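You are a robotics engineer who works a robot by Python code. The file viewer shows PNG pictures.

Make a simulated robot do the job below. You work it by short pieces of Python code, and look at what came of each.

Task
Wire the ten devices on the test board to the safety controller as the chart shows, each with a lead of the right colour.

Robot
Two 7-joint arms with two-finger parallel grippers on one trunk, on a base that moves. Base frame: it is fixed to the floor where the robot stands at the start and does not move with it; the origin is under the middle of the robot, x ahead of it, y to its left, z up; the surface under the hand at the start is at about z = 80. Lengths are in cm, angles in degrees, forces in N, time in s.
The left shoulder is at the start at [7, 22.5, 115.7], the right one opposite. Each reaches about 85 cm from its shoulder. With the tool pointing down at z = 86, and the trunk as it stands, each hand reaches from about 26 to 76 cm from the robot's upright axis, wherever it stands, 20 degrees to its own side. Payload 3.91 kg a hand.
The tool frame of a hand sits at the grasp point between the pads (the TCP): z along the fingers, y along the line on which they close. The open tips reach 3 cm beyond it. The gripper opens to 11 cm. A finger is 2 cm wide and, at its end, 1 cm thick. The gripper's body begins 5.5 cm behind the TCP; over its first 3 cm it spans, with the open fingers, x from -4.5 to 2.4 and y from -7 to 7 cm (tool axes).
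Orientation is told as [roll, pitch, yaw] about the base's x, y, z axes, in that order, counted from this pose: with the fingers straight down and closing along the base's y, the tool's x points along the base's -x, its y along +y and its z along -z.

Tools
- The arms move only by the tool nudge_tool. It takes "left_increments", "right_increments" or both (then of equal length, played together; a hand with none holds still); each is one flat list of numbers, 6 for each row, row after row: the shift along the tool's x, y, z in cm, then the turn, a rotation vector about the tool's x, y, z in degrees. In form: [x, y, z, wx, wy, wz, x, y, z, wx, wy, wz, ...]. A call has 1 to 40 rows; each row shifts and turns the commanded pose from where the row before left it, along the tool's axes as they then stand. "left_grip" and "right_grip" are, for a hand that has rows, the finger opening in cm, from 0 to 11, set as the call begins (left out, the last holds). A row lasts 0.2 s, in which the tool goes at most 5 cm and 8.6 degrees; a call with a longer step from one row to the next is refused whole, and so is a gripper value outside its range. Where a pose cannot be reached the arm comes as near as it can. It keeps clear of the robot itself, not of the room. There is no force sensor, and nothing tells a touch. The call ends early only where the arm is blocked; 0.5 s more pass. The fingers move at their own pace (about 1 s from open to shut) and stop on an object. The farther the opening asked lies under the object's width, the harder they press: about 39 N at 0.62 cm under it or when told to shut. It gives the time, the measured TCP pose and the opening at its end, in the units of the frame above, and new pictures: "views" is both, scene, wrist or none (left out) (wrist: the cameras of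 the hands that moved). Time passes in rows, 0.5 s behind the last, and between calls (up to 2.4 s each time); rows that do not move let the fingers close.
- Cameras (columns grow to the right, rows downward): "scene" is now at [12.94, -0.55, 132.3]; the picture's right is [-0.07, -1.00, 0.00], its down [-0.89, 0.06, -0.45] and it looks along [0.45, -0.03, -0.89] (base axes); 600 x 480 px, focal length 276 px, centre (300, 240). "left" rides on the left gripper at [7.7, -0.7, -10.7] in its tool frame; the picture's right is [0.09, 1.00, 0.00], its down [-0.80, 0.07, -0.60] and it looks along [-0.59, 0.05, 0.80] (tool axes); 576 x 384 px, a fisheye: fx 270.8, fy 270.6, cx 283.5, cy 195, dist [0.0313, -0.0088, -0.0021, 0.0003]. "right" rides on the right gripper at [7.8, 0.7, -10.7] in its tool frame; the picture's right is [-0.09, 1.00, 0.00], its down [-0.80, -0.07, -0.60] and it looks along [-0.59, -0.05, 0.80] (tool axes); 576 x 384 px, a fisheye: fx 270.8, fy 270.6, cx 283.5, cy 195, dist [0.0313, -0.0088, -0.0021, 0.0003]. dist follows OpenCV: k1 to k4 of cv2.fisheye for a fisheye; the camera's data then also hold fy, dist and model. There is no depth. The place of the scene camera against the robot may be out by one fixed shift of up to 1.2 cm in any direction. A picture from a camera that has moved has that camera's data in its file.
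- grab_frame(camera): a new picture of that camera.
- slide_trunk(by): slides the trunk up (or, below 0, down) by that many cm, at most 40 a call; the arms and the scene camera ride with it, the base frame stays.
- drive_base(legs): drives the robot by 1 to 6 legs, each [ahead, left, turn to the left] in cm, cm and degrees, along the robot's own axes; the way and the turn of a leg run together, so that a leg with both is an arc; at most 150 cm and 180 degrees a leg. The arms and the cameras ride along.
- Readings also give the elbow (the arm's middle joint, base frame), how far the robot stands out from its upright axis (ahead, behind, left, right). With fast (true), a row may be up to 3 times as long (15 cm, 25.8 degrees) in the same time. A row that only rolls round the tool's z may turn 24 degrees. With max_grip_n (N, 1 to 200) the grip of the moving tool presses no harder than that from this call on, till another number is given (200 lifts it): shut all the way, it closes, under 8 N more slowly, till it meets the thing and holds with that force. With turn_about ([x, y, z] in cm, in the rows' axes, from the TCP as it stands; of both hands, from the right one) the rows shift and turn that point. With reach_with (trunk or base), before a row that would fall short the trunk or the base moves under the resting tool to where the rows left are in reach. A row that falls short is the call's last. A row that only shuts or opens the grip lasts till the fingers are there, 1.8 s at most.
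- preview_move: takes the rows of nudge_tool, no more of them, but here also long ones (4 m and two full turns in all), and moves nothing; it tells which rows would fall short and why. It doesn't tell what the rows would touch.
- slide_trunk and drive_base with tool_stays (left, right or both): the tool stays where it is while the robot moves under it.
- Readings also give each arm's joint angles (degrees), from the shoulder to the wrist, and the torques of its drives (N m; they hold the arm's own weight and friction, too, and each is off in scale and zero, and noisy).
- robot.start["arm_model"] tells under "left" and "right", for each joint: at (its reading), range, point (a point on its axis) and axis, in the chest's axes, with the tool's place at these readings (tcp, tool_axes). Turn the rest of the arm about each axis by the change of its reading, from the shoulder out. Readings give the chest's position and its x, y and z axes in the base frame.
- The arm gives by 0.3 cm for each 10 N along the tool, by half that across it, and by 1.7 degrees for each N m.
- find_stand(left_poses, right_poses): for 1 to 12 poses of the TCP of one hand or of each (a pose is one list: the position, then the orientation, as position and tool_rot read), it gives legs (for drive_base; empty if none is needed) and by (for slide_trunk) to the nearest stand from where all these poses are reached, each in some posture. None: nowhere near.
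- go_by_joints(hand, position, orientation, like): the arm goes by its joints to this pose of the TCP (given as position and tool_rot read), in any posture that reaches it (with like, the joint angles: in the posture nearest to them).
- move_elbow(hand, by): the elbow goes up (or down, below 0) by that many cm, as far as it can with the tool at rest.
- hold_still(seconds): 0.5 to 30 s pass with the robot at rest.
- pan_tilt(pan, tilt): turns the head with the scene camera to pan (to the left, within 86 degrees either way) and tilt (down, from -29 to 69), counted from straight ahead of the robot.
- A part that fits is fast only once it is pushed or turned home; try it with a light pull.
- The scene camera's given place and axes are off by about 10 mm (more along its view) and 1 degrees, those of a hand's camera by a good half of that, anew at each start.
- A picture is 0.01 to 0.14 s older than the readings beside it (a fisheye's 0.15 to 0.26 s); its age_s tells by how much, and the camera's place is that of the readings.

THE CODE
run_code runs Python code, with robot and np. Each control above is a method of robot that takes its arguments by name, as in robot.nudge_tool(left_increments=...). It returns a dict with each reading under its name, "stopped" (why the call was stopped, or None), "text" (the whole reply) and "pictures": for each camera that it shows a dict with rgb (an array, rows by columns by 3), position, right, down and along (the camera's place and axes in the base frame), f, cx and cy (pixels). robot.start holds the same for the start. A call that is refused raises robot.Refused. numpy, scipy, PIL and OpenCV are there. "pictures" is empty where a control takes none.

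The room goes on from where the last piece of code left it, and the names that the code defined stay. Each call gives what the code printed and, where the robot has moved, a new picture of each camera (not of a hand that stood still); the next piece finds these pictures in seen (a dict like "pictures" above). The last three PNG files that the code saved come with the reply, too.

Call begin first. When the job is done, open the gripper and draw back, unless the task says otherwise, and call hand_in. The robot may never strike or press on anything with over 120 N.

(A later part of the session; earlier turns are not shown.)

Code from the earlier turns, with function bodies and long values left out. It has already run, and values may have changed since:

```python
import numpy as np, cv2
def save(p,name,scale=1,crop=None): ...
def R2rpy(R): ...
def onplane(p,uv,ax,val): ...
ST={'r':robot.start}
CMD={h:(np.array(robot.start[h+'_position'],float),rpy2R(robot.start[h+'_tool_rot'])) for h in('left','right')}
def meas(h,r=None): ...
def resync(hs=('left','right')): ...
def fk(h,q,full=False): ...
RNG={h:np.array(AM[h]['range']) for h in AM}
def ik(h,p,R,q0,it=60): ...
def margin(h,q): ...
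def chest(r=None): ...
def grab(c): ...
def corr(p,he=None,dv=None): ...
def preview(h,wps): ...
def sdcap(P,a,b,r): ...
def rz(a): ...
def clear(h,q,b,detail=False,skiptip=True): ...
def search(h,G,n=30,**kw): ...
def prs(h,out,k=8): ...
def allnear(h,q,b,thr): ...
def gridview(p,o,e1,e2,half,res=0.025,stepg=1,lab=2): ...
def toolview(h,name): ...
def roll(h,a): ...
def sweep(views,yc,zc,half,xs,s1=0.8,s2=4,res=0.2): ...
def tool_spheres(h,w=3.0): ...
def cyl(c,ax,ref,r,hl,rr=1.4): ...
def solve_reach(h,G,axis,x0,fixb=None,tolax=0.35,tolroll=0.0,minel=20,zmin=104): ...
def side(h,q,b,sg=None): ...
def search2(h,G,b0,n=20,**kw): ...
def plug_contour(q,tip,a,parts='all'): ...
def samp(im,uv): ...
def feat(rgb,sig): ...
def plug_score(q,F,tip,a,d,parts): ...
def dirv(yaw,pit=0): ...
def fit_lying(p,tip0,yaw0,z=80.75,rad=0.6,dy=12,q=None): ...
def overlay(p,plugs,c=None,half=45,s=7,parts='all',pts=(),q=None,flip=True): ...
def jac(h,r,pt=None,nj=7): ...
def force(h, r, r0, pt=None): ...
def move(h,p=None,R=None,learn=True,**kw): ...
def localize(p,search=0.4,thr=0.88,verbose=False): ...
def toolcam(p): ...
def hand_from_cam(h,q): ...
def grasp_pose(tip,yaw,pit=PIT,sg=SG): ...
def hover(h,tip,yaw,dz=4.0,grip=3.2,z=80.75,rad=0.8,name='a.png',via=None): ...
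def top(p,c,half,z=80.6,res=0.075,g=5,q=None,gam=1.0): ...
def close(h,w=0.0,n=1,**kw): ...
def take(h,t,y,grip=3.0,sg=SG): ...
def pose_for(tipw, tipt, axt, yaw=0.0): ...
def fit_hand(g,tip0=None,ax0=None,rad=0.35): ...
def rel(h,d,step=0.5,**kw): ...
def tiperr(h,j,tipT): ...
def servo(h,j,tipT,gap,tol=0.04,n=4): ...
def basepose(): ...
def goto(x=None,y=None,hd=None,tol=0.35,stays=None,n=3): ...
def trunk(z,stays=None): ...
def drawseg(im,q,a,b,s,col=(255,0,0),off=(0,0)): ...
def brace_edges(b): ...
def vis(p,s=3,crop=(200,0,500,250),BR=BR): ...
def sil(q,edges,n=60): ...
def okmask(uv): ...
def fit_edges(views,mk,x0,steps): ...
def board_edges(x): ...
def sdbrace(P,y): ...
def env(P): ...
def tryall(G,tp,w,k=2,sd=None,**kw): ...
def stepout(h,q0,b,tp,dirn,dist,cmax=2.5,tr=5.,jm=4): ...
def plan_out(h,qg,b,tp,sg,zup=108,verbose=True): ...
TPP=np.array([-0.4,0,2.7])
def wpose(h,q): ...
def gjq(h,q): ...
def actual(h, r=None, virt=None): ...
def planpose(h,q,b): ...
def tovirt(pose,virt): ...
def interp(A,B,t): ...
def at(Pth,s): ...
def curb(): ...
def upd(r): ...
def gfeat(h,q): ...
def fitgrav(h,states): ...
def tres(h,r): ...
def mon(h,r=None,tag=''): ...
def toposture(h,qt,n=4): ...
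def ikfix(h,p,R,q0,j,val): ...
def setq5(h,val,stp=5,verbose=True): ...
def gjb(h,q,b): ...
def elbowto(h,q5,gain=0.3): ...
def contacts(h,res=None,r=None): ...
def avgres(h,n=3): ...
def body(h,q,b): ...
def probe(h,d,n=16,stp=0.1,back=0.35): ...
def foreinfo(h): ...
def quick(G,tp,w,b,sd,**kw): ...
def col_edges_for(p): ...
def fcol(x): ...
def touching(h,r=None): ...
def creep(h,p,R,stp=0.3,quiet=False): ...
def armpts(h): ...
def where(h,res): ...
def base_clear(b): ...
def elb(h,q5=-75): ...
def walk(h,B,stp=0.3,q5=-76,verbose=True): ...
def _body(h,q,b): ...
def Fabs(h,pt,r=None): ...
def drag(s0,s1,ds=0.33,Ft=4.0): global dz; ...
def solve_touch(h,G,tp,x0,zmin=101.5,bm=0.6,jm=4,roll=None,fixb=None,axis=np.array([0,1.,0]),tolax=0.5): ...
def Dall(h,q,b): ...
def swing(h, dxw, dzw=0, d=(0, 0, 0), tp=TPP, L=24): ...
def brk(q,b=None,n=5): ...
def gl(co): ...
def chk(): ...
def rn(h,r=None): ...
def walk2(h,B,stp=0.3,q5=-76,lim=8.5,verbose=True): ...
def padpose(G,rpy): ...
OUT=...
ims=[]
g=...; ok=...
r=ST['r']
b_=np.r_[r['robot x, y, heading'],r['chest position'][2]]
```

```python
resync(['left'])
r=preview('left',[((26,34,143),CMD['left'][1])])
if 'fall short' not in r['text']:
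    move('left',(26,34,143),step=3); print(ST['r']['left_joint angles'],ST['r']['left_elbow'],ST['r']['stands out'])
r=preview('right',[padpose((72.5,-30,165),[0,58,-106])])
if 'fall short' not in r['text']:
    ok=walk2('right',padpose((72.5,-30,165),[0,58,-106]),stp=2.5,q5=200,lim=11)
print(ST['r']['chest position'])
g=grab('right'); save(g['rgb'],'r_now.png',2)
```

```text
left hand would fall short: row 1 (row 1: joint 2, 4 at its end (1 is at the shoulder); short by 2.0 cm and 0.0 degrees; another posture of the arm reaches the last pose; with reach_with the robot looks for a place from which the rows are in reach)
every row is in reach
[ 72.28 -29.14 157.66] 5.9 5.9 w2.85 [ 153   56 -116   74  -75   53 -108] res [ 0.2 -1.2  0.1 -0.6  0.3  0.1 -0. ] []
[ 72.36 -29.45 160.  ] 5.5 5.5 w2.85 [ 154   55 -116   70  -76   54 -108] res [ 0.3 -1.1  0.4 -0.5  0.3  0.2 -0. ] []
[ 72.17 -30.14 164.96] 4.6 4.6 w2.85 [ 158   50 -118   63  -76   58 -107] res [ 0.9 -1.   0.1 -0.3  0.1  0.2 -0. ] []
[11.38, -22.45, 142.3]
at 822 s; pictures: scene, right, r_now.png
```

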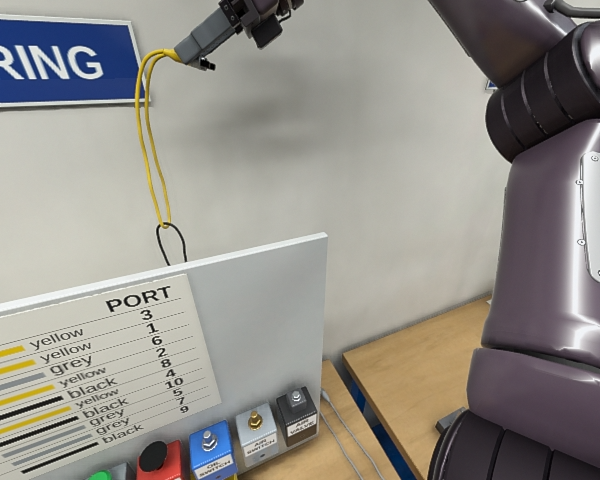

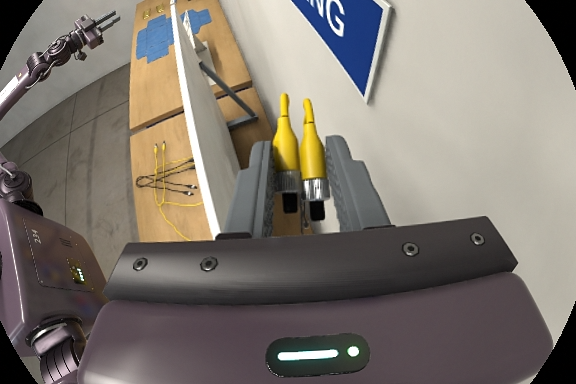

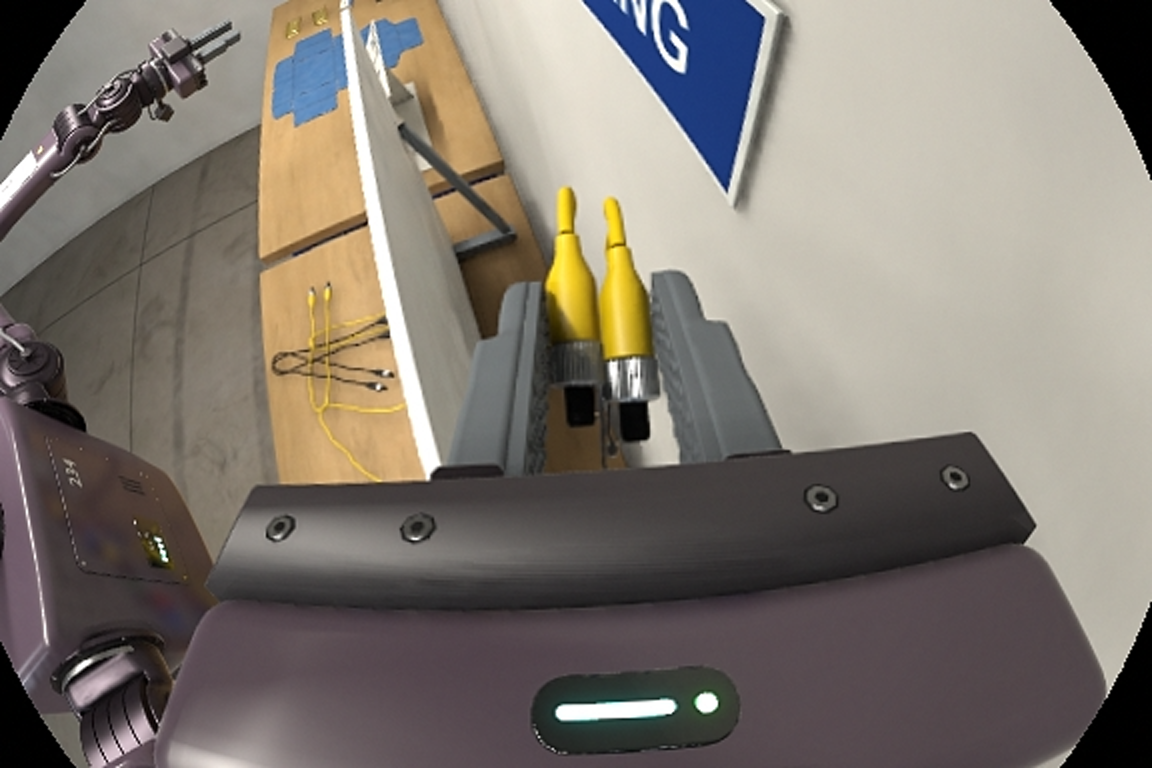

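```python
gs=grab('scene'); qs=corr(gs); print('link',[onplane(qs,np.array((168,225)),0,x_).round(1) for x_ in (73,75,77)])
r=preview('left',[((31,39,143),CMD['left'][1])])
if 'fall short' not in r['text']:
    move('left',(31,39,143),step=3); print(ST['r']['left_joint angles'],ST['r']['left_elbow'],ST['r']['stands out'])
goto(8.0,-20.5,None,stays='right',n=1); mon('right'); print(meas('right')[0],ST['r']['right_width'],meas('left')[0])
r=ST['r']; b_=np.r_[r['robot x, y, heading'],r['chest position'][2]]
for hd in (10,0,-8):
    for h in ('left','right'):
        P_,rad,names,p,R=body(h,np.array(r[h+'_joint angles']),np.r_[b_[:2],hd,b_[3]]); E=env(P_); print(hd,h,p.round(1),{k:round(float((E[k]-rad).min()),1) for k in ('board','wall','dev')})
```

```text
link [array([ 73. , -22.7, 142.5]), array([ 75. , -22.5, 141.6]), array([ 77. , -22.3, 140.7])]
every row is in reach
[63.7, 142.2, -67.9, 136.6, -0.4, -7.2, 75.7] [-16.51, 11.72, 153.06] [56.4, 26.5, 54.7, 51.8]
base [  7.88 -20.85  21.9 ]
 [ 157   43 -130   50  -76   70 -115] res [-0.  -1.2  0.  -0.3  0.3  0.2  0. ] []
[ 71.59 -32.21 166.88] 2.85 [ 27.41  40.77 143.18]
10 left [ 39.3  35.3 143.4] {'board': 16.8, 'wall': 38.2, 'dev': 30.2}
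10 right [ 67.4 -45.4 167.3] {'board': 23.2, 'wall': 10.2, 'dev': 39.9}
0 left [ 48.6  29.  143.4] {'board': 7.8, 'wall': 29.2, 'dev': 28.1}
0 right [ 62.3 -55.4 167.3] {'board': 23.8, 'wall': 15.2, 'dev': 42.9}
-8 left [ 55.1  22.8 143.4] {'board': 1.5, 'wall': 22.7, 'dev': 25.5}
-8 right [ 56.9 -62.6 167.3] {'board': 27.0, 'wall': 20.5, 'dev': 45.5}
at 828 s; pictures: scene, left
```

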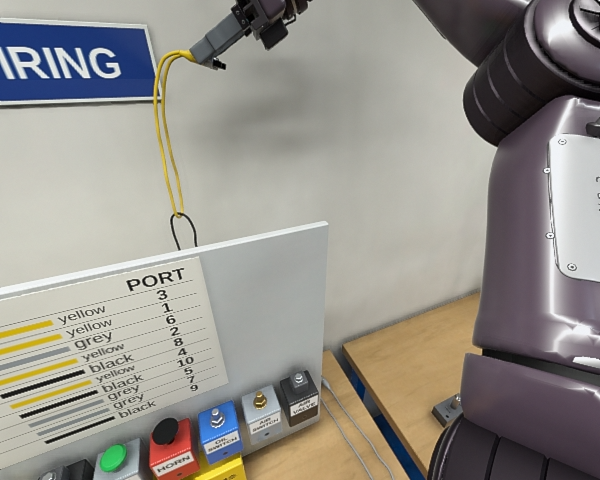

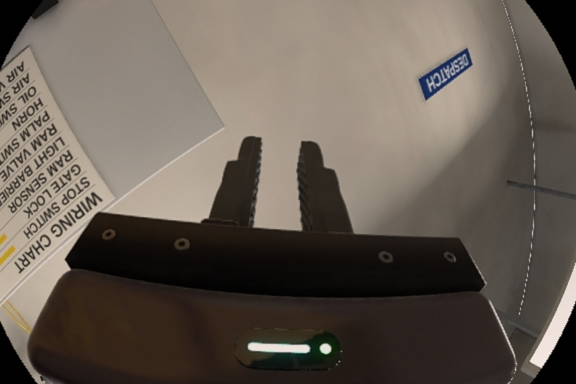

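```python
ims=[]
for hd in (16,10,3.5,-3):
    goto(None,None,hd,n=1); gs=grab('scene'); ims.append(gs['rgb'][:,50:450]); print(meas('right')[0],ST['r']['right_width'],round(rn('right'),1))
    if ST['r']['stopped'] or abs(ST['r']['right_width']-2.85)>0.2: break
save(np.hstack(ims),'r_now.png')
```

```text
base [  7.89 -20.82  15.8 ]
[ 69.96 -38.69 167.06] 2.85 2.6
base [  7.96 -20.61  10.3 ]
[ 67.97 -44.88 166.87] 2.85 3.1
base [  7.92 -20.89   3.1 ]
[ 64.55 -51.67 166.94] 2.85 3.0
base [  8.05 -20.78  -3.1 ]
[ 60.94 -57.63 166.82] 2.85 3.6
at 836 s; pictures: scene, right, left, r_now.png
```

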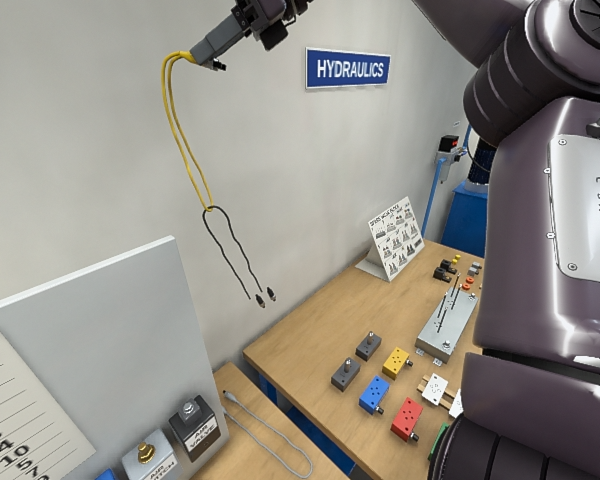

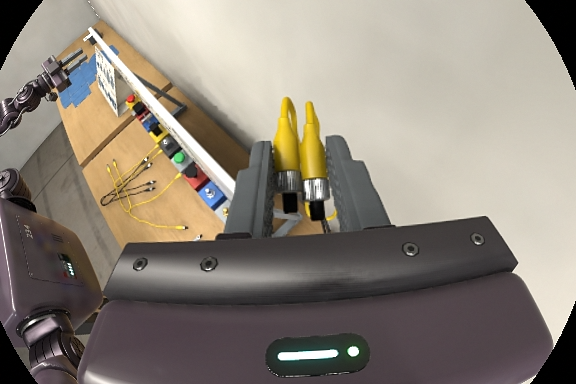

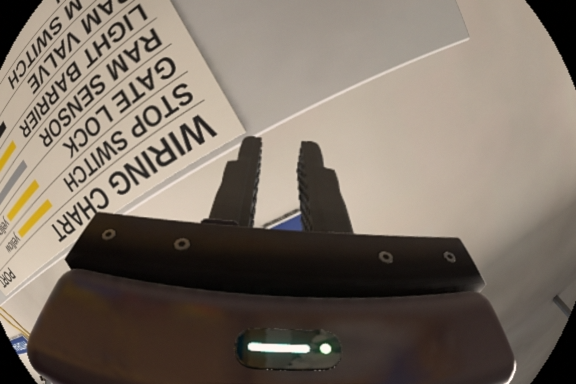

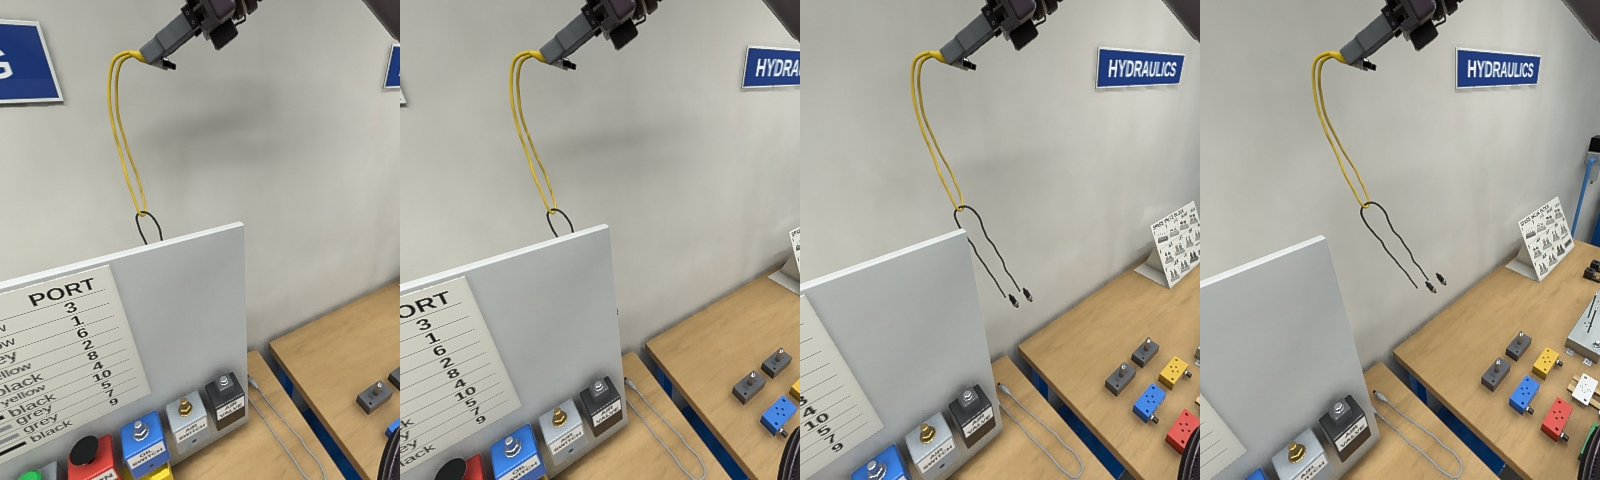

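```python
upd(robot.hold_still(seconds=3)); gs=grab('scene'); save(gs['rgb'][180:340,170:330],'hang.png',4)
for x_ in (1,-8,-17): goto(x_,-20.8,None,n=1)
upd(robot.hold_still(seconds=2)); r=upd(robot.pan_tilt(pan=8,tilt=55)); gs=grab('scene')
save(top(gs,(42,0),(64,36),res=0.075),'top.png'); print(meas('right')[0],ST['r']['right_width'])
```

```text
base [  1.02 -20.63  -2.7 ]
base [ -8.27 -20.84  -2.9 ]
base [-17.05 -20.64  -2.7 ]
[ 36.32 -57.77 166.84] 2.85
at 856 s; pictures: scene, right, left, hang.png, top.png
```

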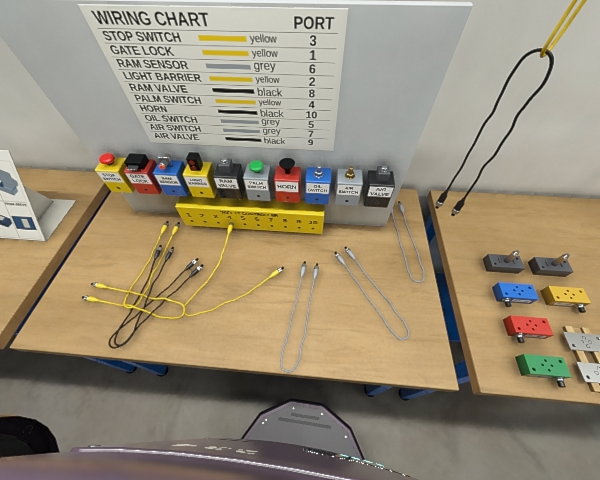

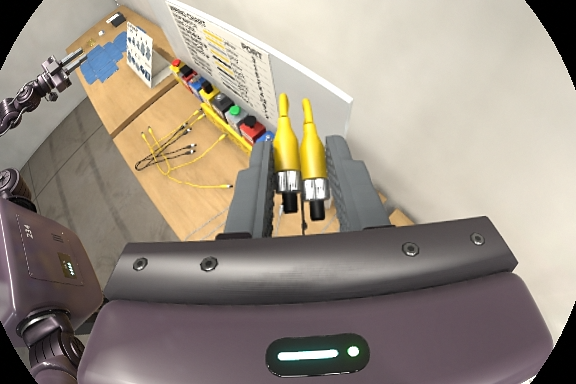

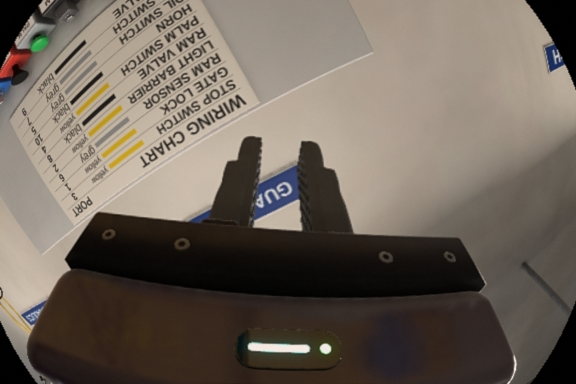

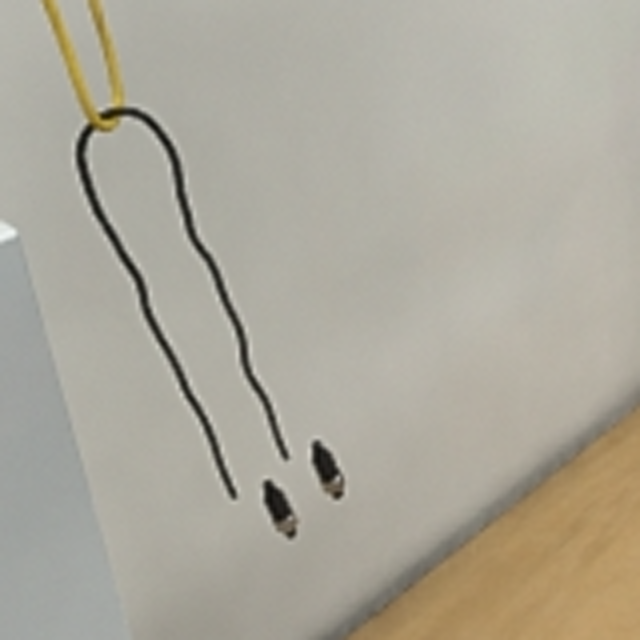

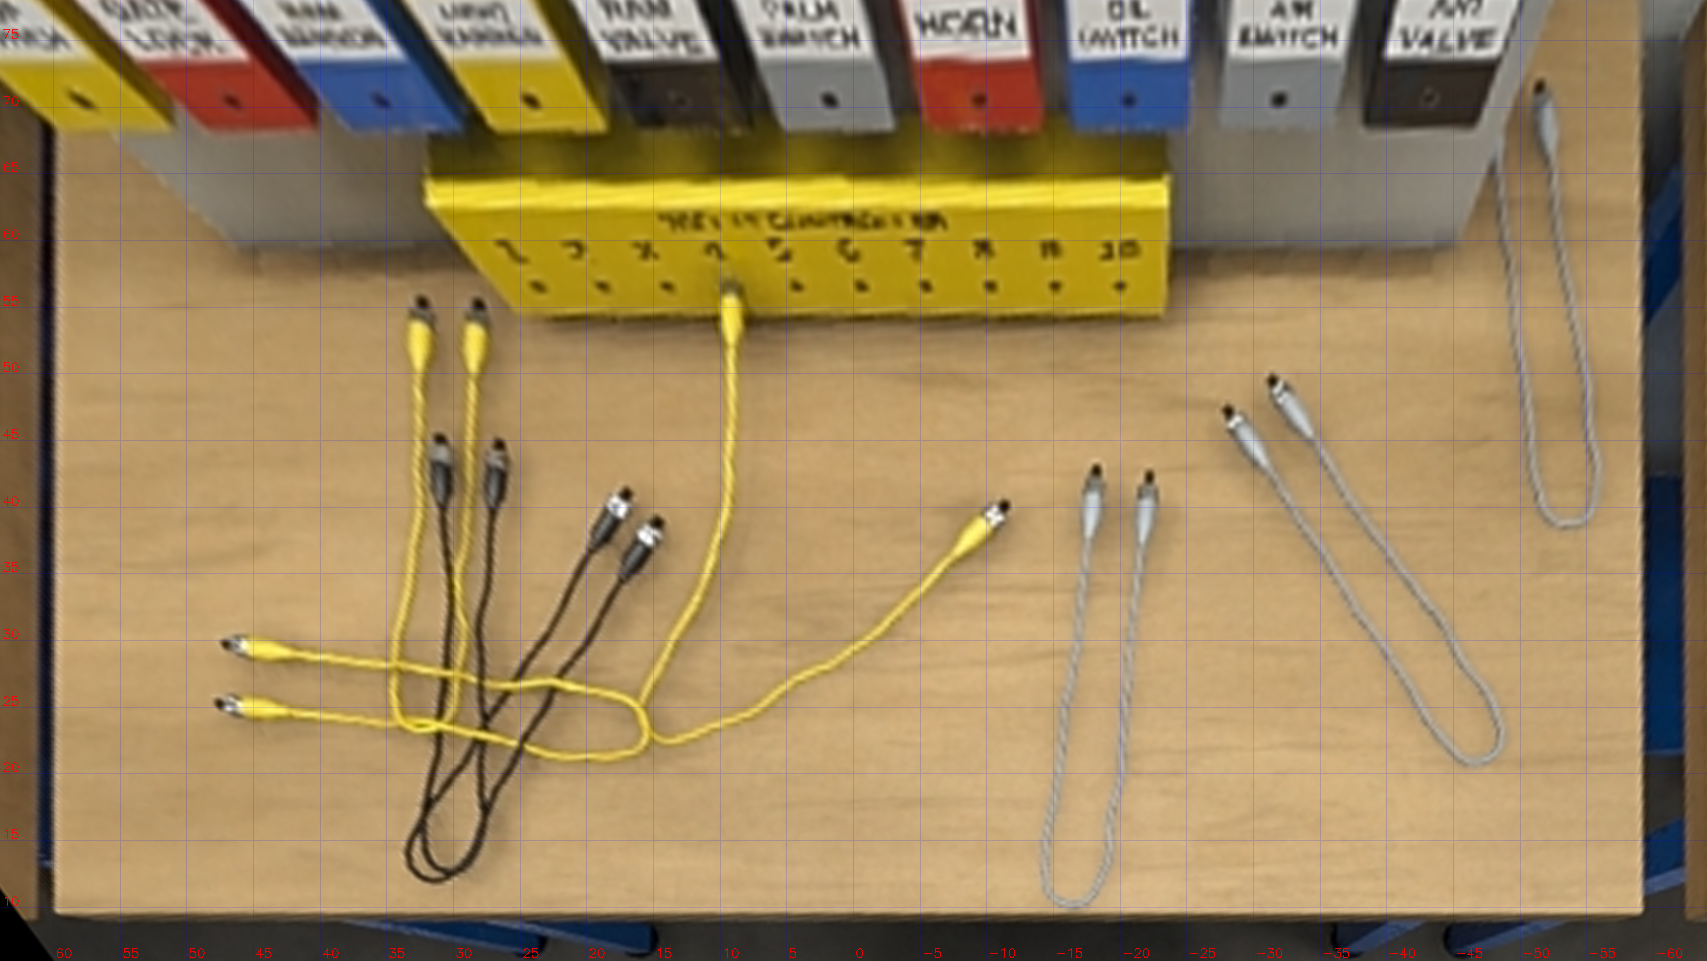

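```python
resync(); pm,Rm=meas('right'); print(pm+Rm@TPP,R2rpy(Rm))
LAY=[((40,-42,156),[0,50,-120]),((43,-27,150),[0,47,-110]),((43,-27,140),[0,47,-110]),((30,-27,125),[0,47,-105]),((17,-28,108),[0,47,-95]),((19,-45,92),[0,47,-80]),((22,-56,83),[0,47,-75])]
_=preview('right',[padpose(G,rp) for G,rp in LAY])
def ikpath(h,poses,q0=None,ch=None):
    c,C=chest() if ch is None else ch; q=np.array(ST['r'][h+'_joint angles'] if q0 is None else q0,float)
    for p,R in poses:
        q,ok=ik(h,C.T@(np.array(p)-c),C.T@R,q); print(np.round(p,1),ok,q.round(),round(margin(h,q)))
ikpath('right',[padpose(G,rp) for G,rp in LAY])
```

```text
[ 37.69 -56.2  165.07] [  -0.1   58.1 -131.2]
every row is in reach
[ 39.1 -43.6 158. ] True [ 140.   45. -106.   71.  -69.   52. -104.] 15
[ 42.4 -28.6 152.1] True [ 128.   31. -101.   71.  -58.   47.  -96.] 26
[ 42.4 -28.6 142.1] True [118.  38. -99.  83. -51.  36. -96.] 33
[ 29.6 -28.6 127.1] True [ 104.   58. -100.  118.  -41.   18.  -98.] 26
[ 16.9 -29.7 110.1] True [  84.   67. -116.  128.  -27.    6. -125.] 16
[ 19.3 -46.7  94.1] True [  74.   59. -127.   86.  -26.   40. -161.] 11
[ 22.4 -57.6  85.1] True [  56.   39. -130.   36.  -17.   70. -168.] 4
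at 858 s; pictures: scene
```

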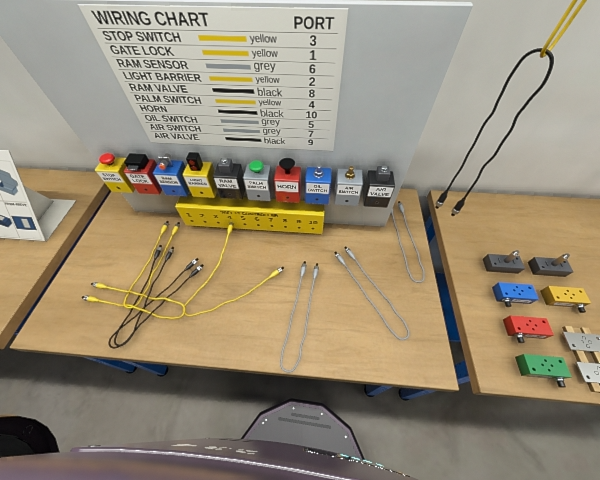

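```python
move('right',*padpose(*LAY[0]),step=1.5,rstep=3); move('right',*padpose(*LAY[1]),step=1.5,rstep=3,pad=5); mon('right')
for y_ in (-12,-3): goto(-17,y_,None,n=1)
r=upd(robot.pan_tilt(pan=0,tilt=42)); upd(robot.hold_still(seconds=4)); gs=grab('scene'); pm,Rm=meas('right'); print(pm+Rm@TPP,ST['r']['right_width'])
save(gs,'s.png',2)
```

```text
[ 130   32 -102   72  -56   48  -95] res [ 1.1  0.   0.1 -0.4  0.1  0.  -0.1] []
base [-16.64 -12.16  -2.7 ]
base [-17.06  -3.01  -2.8 ]
[ 42.6   -9.1  149.99] 2.85
at 880 s; pictures: scene, right, left, s.png
```

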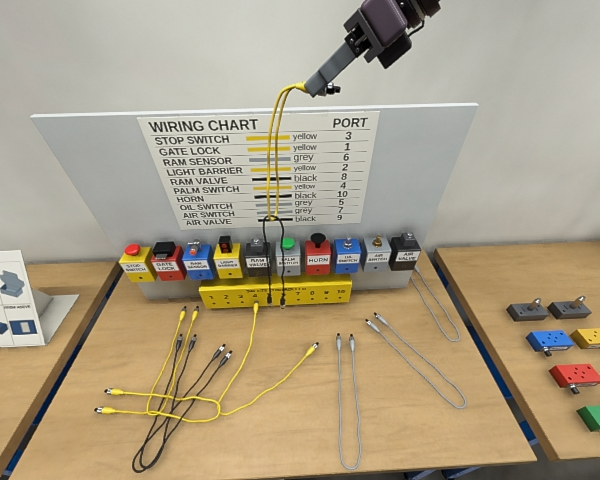

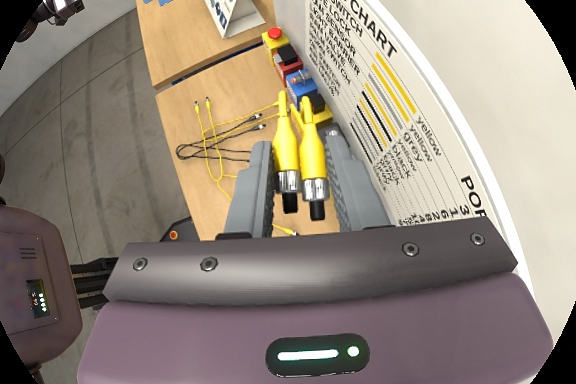

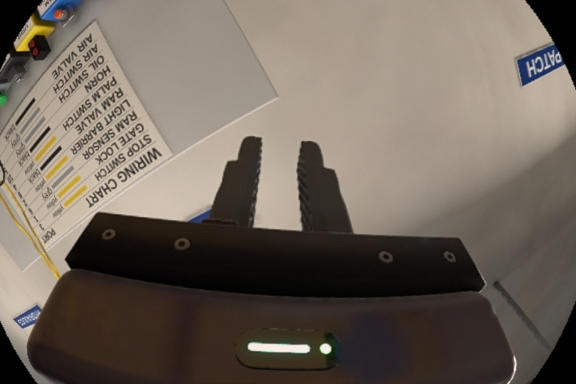

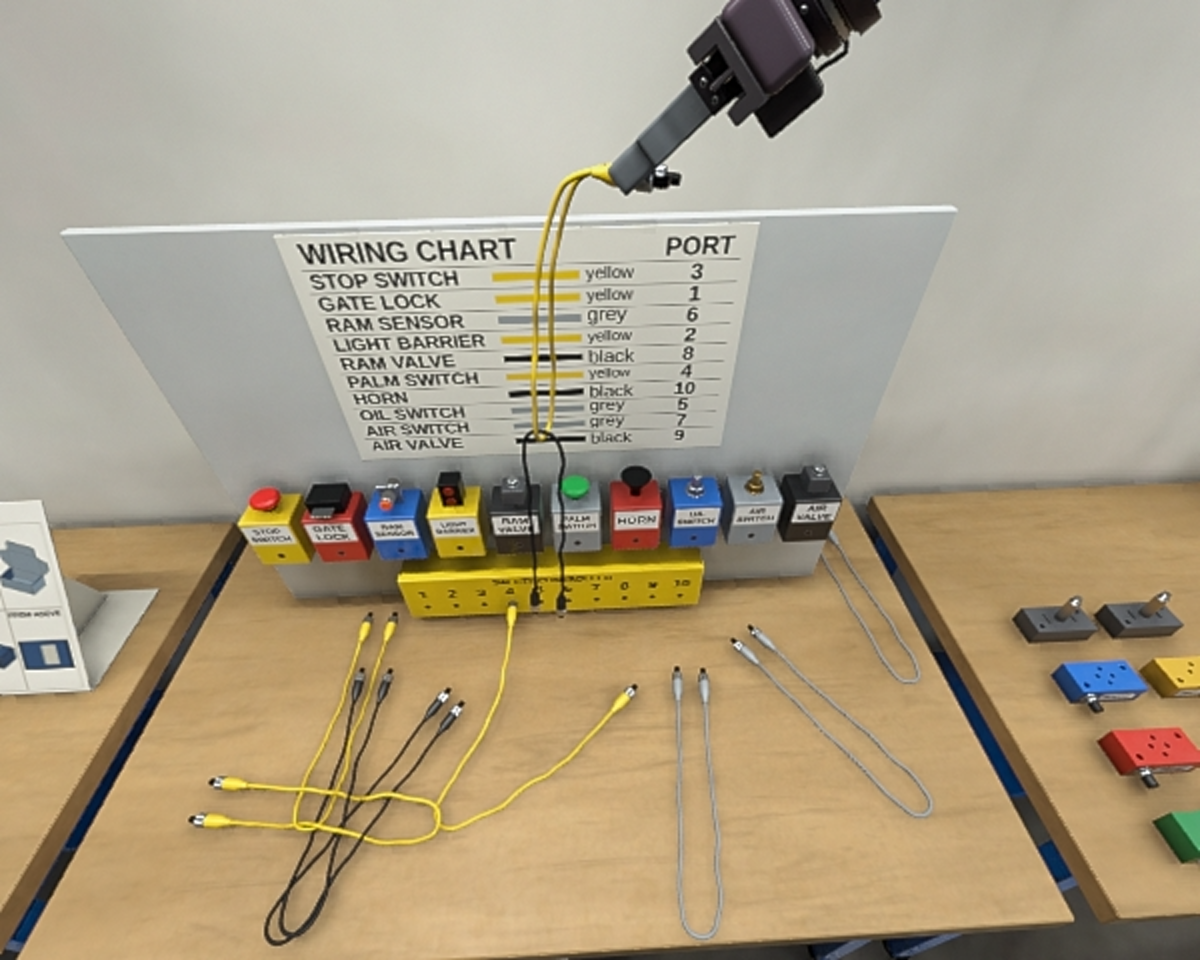

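```python
qs=corr(gs)
for uv in [(268,307),(280.5,309),(271,219)]: print([onplane(qs,np.array(uv),0,x_).round(1) for x_ in (44,45.5,47)])
R_=CMD['right'][1]
move('right',padpose((45,-10,143),[0,0,0])[0]*0+np.array((45,-10,143))-R_@TPP,R_,step=1.0,pad=5)
gs=grab('scene'); save(gs['rgb'][200:400,200:360],'s.png',4); qs=corr(gs)
```

```text
[array([44. ,  2.3, 95.2]), array([45.5,  2.5, 93. ]), array([47. ,  2.8, 90.7])]
[array([44. , -1.1, 93.9]), array([45.5, -1. , 91.6]), array([47. , -0.8, 89.4])]
[array([ 44. ,  -1. , 126.1]), array([ 45.5,  -0.9, 125. ]), array([ 47. ,  -0.7, 123.8])]
at 885 s; pictures: scene, right, s.png
```

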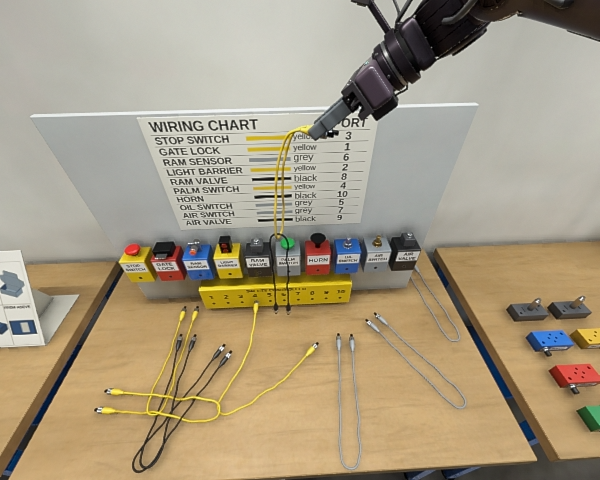

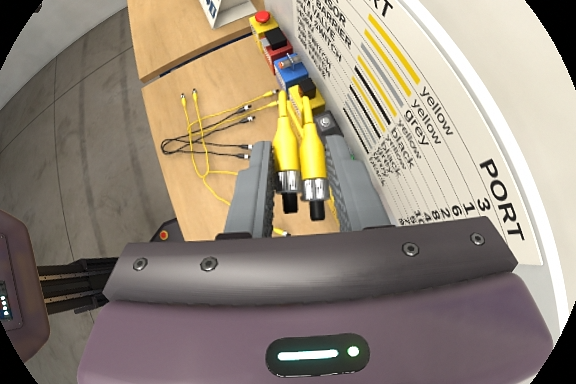

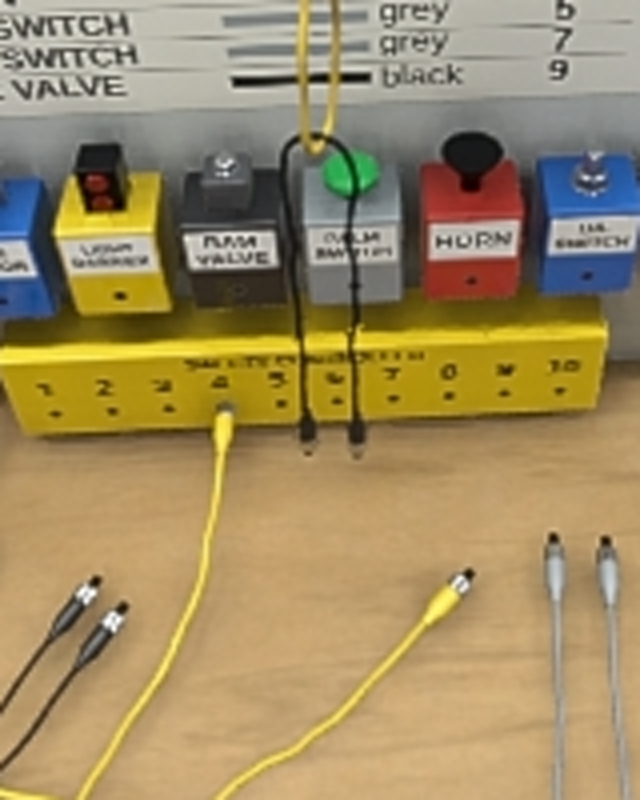

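```python
ims=[]
for G in [(45.5,-10,139.3),(41,-10,136.5),(35,-10.5,132),(29,-11,125.5)]:
    move('right',np.array(G)-R_@TPP,R_,step=0.8,pad=2); gs=grab('scene'); ims.append(cv2.resize(gs['rgb'][200:460,200:360],None,fx=3,fy=3))
save(np.hstack(ims),'s.png'); mon('right')
```

```text
[ 109   63 -104  123  -40   16  -94] res [ 0.8 -0.5  0.2 -0.4  0.1  0.   0. ] []
at 897 s; pictures: scene, right, s.png
```

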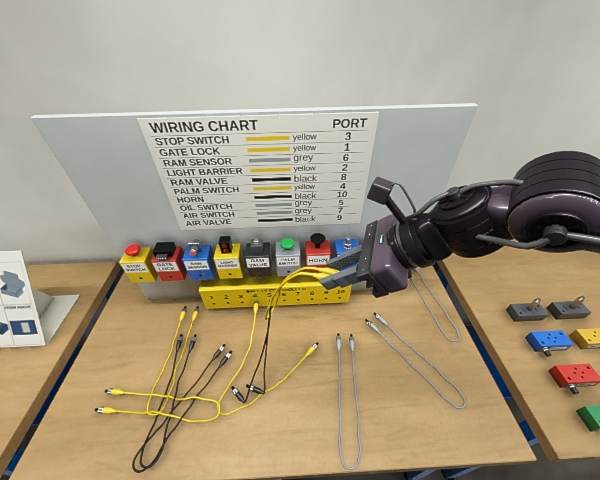

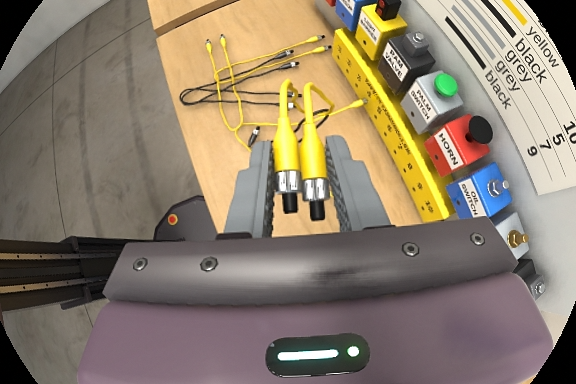

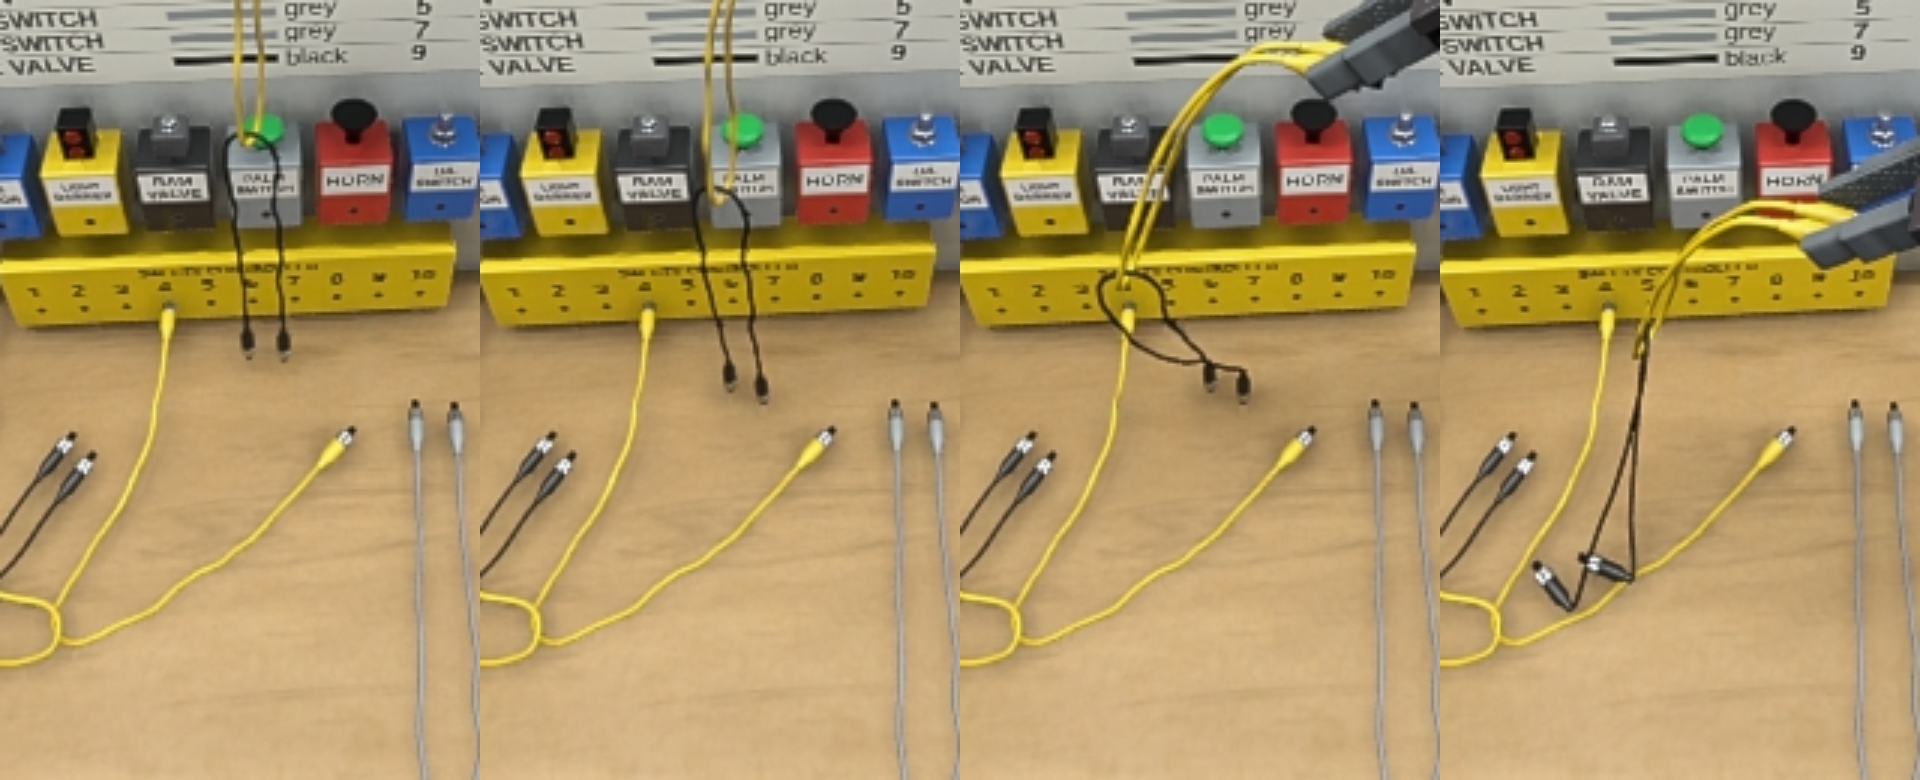

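```python
ims=[]
def snap(c=(180,230,460,480),s=1.7):
    gs=grab('scene'); ims.append(cv2.resize(gs['rgb'][c[1]:c[3],c[0]:c[2]],None,fx=s,fy=s))
r=upd(robot.pan_tilt(pan=-8,tilt=50))
goto(-22,-7,None,n=1); trunk(137); snap()
goto(-26,-11,None,n=1); trunk(131); snap()
trunk(126); snap()
pm,Rm=meas('right'); print(pm+Rm@TPP,meas('left')[0]); save(np.hstack(ims),'s.png')
```

```text
base [-21.72  -7.22  -2.7 ]
base [-26.1  -10.75  -2.9 ]
[ 19.75 -18.81 108.93] [ 17.12  37.02 126.7 ]
at 911 s; pictures: scene, right, left, s.png
```

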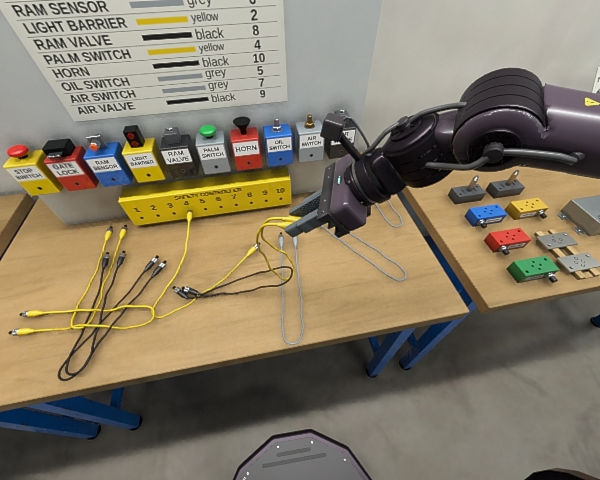

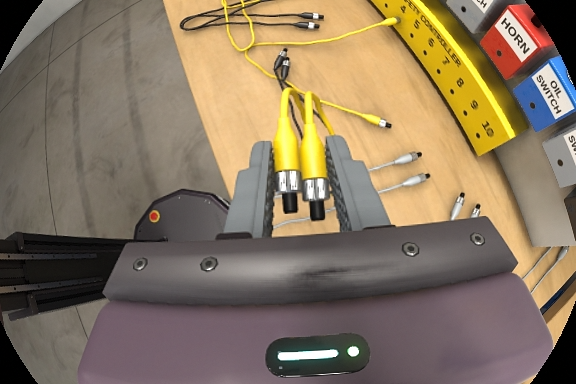

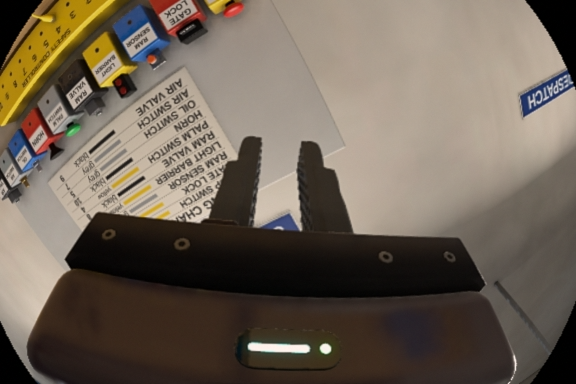

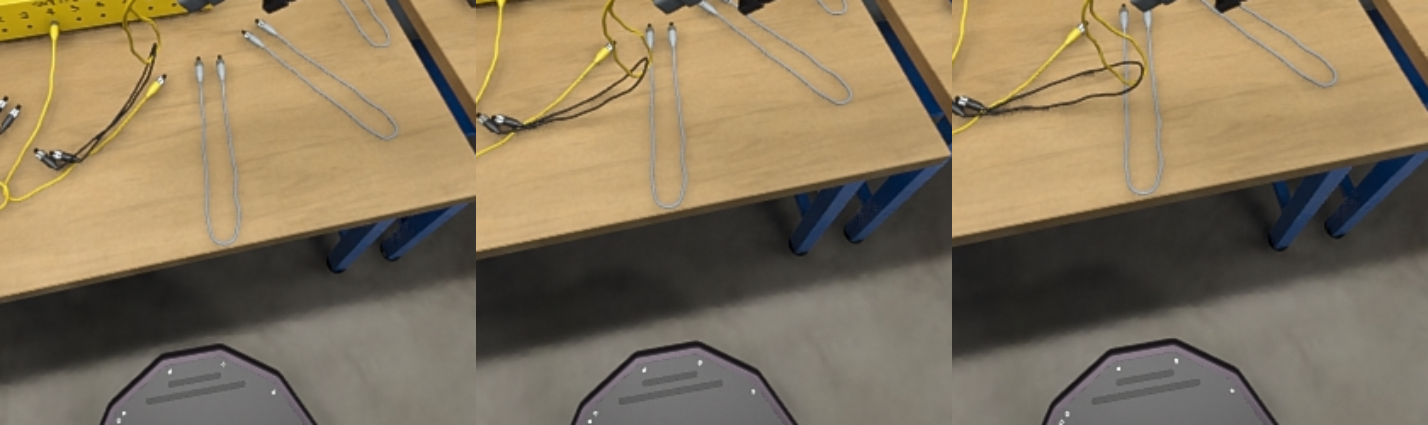

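```python
resync(); W=[((23,-30,100),[0,47,-100]),((28,-41,90),[0,47,-85]),((31,-47,83),[0,47,-78])]
r=preview('right',[padpose(G,rp) for G,rp in W]); ims=[]
if 'fall short' not in r['text']:
    for G,rp in W:
        move('right',*padpose(G,rp),step=1.0,rstep=3,pad=1); snap((160,180,500,420),1.8); mon('right')
    save(np.hstack(ims),'s.png')
```

```text
right hand would fall short: row 3 (row 3: joint 4 at its end (1 is at the shoulder); short by 1.4 cm and 1.0 degrees; the last pose is in reach with the trunk moved by -5.0 cm; with reach_with the robot looks for a place from which the rows are in reach)
at 913 s; pictures: scene
```

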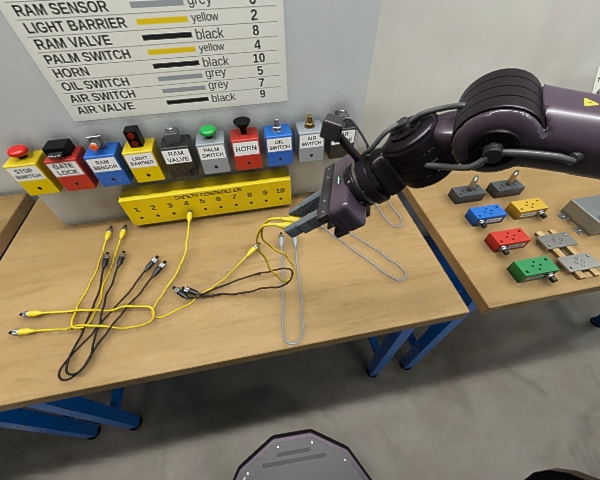

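```python
goto(-20,-27,None,stays='right',n=1)
r=preview('right',[padpose(G,rp) for G,rp in W]); ims=[]
if 'fall short' not in r['text']:
    for G,rp in W:
        move('right',*padpose(G,rp),step=1.0,rstep=3,pad=1); snap((100,180,440,420),1.8); mon('right')
    save(np.hstack(ims),'s.png')
```

```text
base [-20.34 -27.53  -2.9 ]
every row is in reach
 [  96   53 -109  120  -30   10 -105] res [ 0.1 -0.2  0.2 -0.3 -0.1  0.   0. ] []
 [  91   50 -119   91  -31   37 -136] res [-0.  -0.2  0.5  0.4  0.1 -0.  -0. ] []
 [  84   39 -126   67  -28   54 -149] res [ 0.3  0.1  0.4  0.2 -0.1 -0.   0. ] []
at 930 s; pictures: scene, right, left, s.png
```

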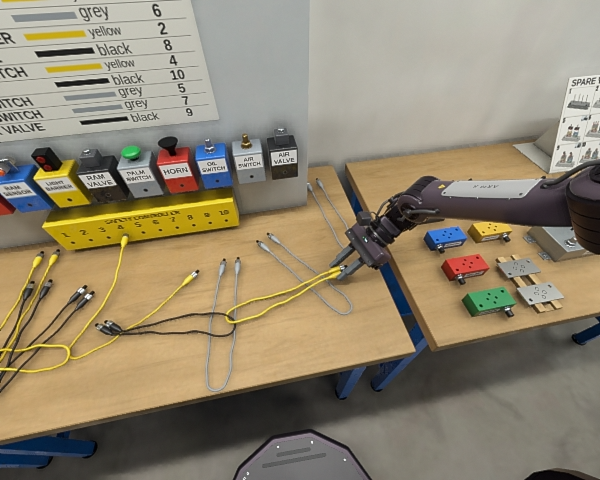

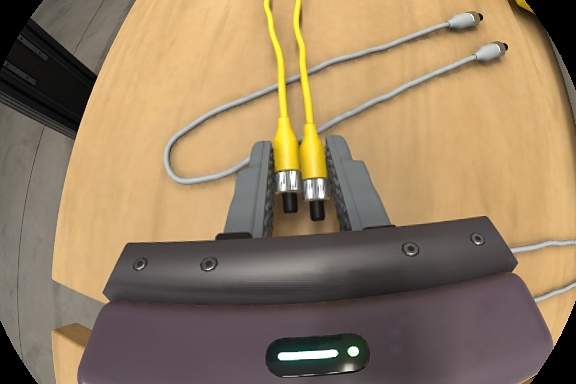

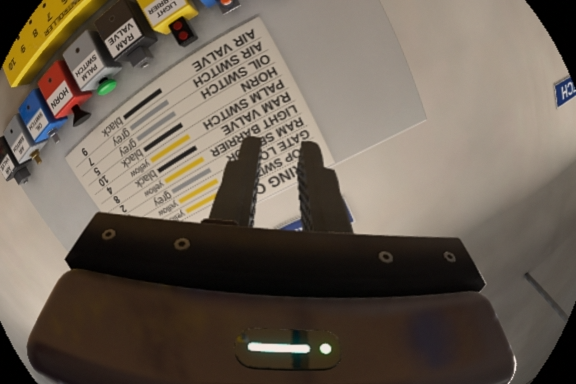

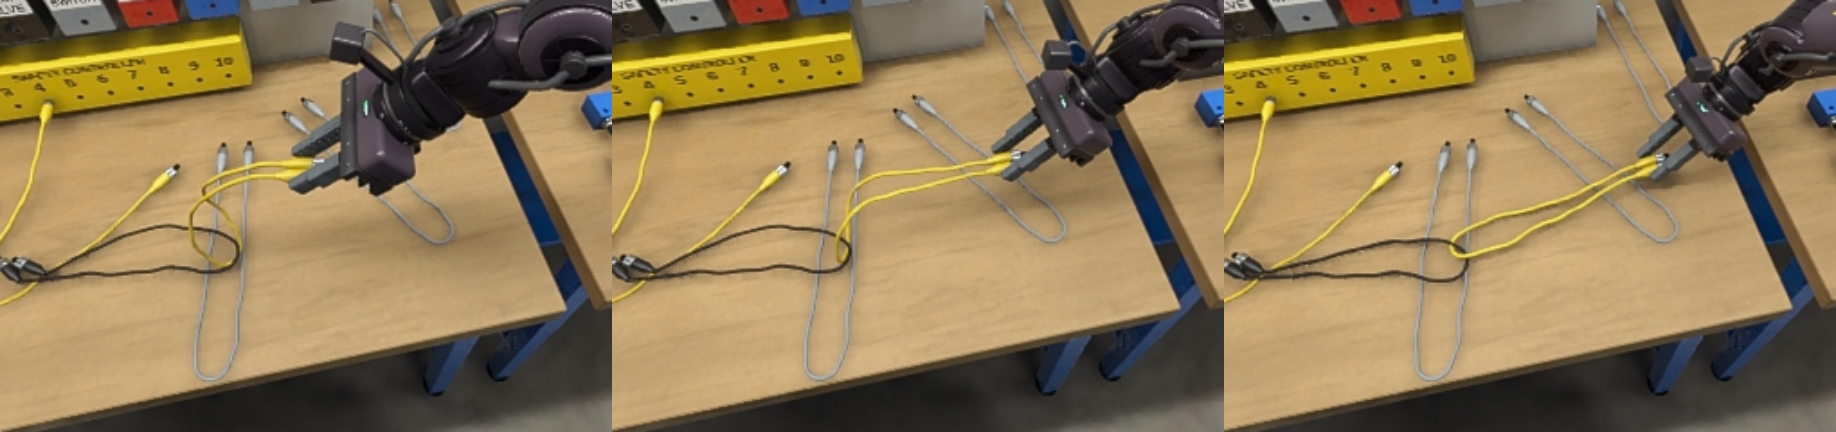

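```python
move('right',*padpose((32,-48.5,81.1),[0,47,-70]),step=0.6,rstep=3,pad=1); mon('right')
close('right',6.0,n=5,max_grip_n=200)
move('right',*padpose((31.3,-46.5,85),[0,40,-70]),step=1.0,pad=2)
g=grab('right'); save(top(g,(31,-45),(12,10),res=0.025,g=2),'top.png')
```

```text
[  82   30 -133   52  -26   66 -155] res [ 0.5  0.5  0.5 -0.2 -0.1 -0.1 -0. ] []
at 936 s; pictures: scene, right, top.png
```

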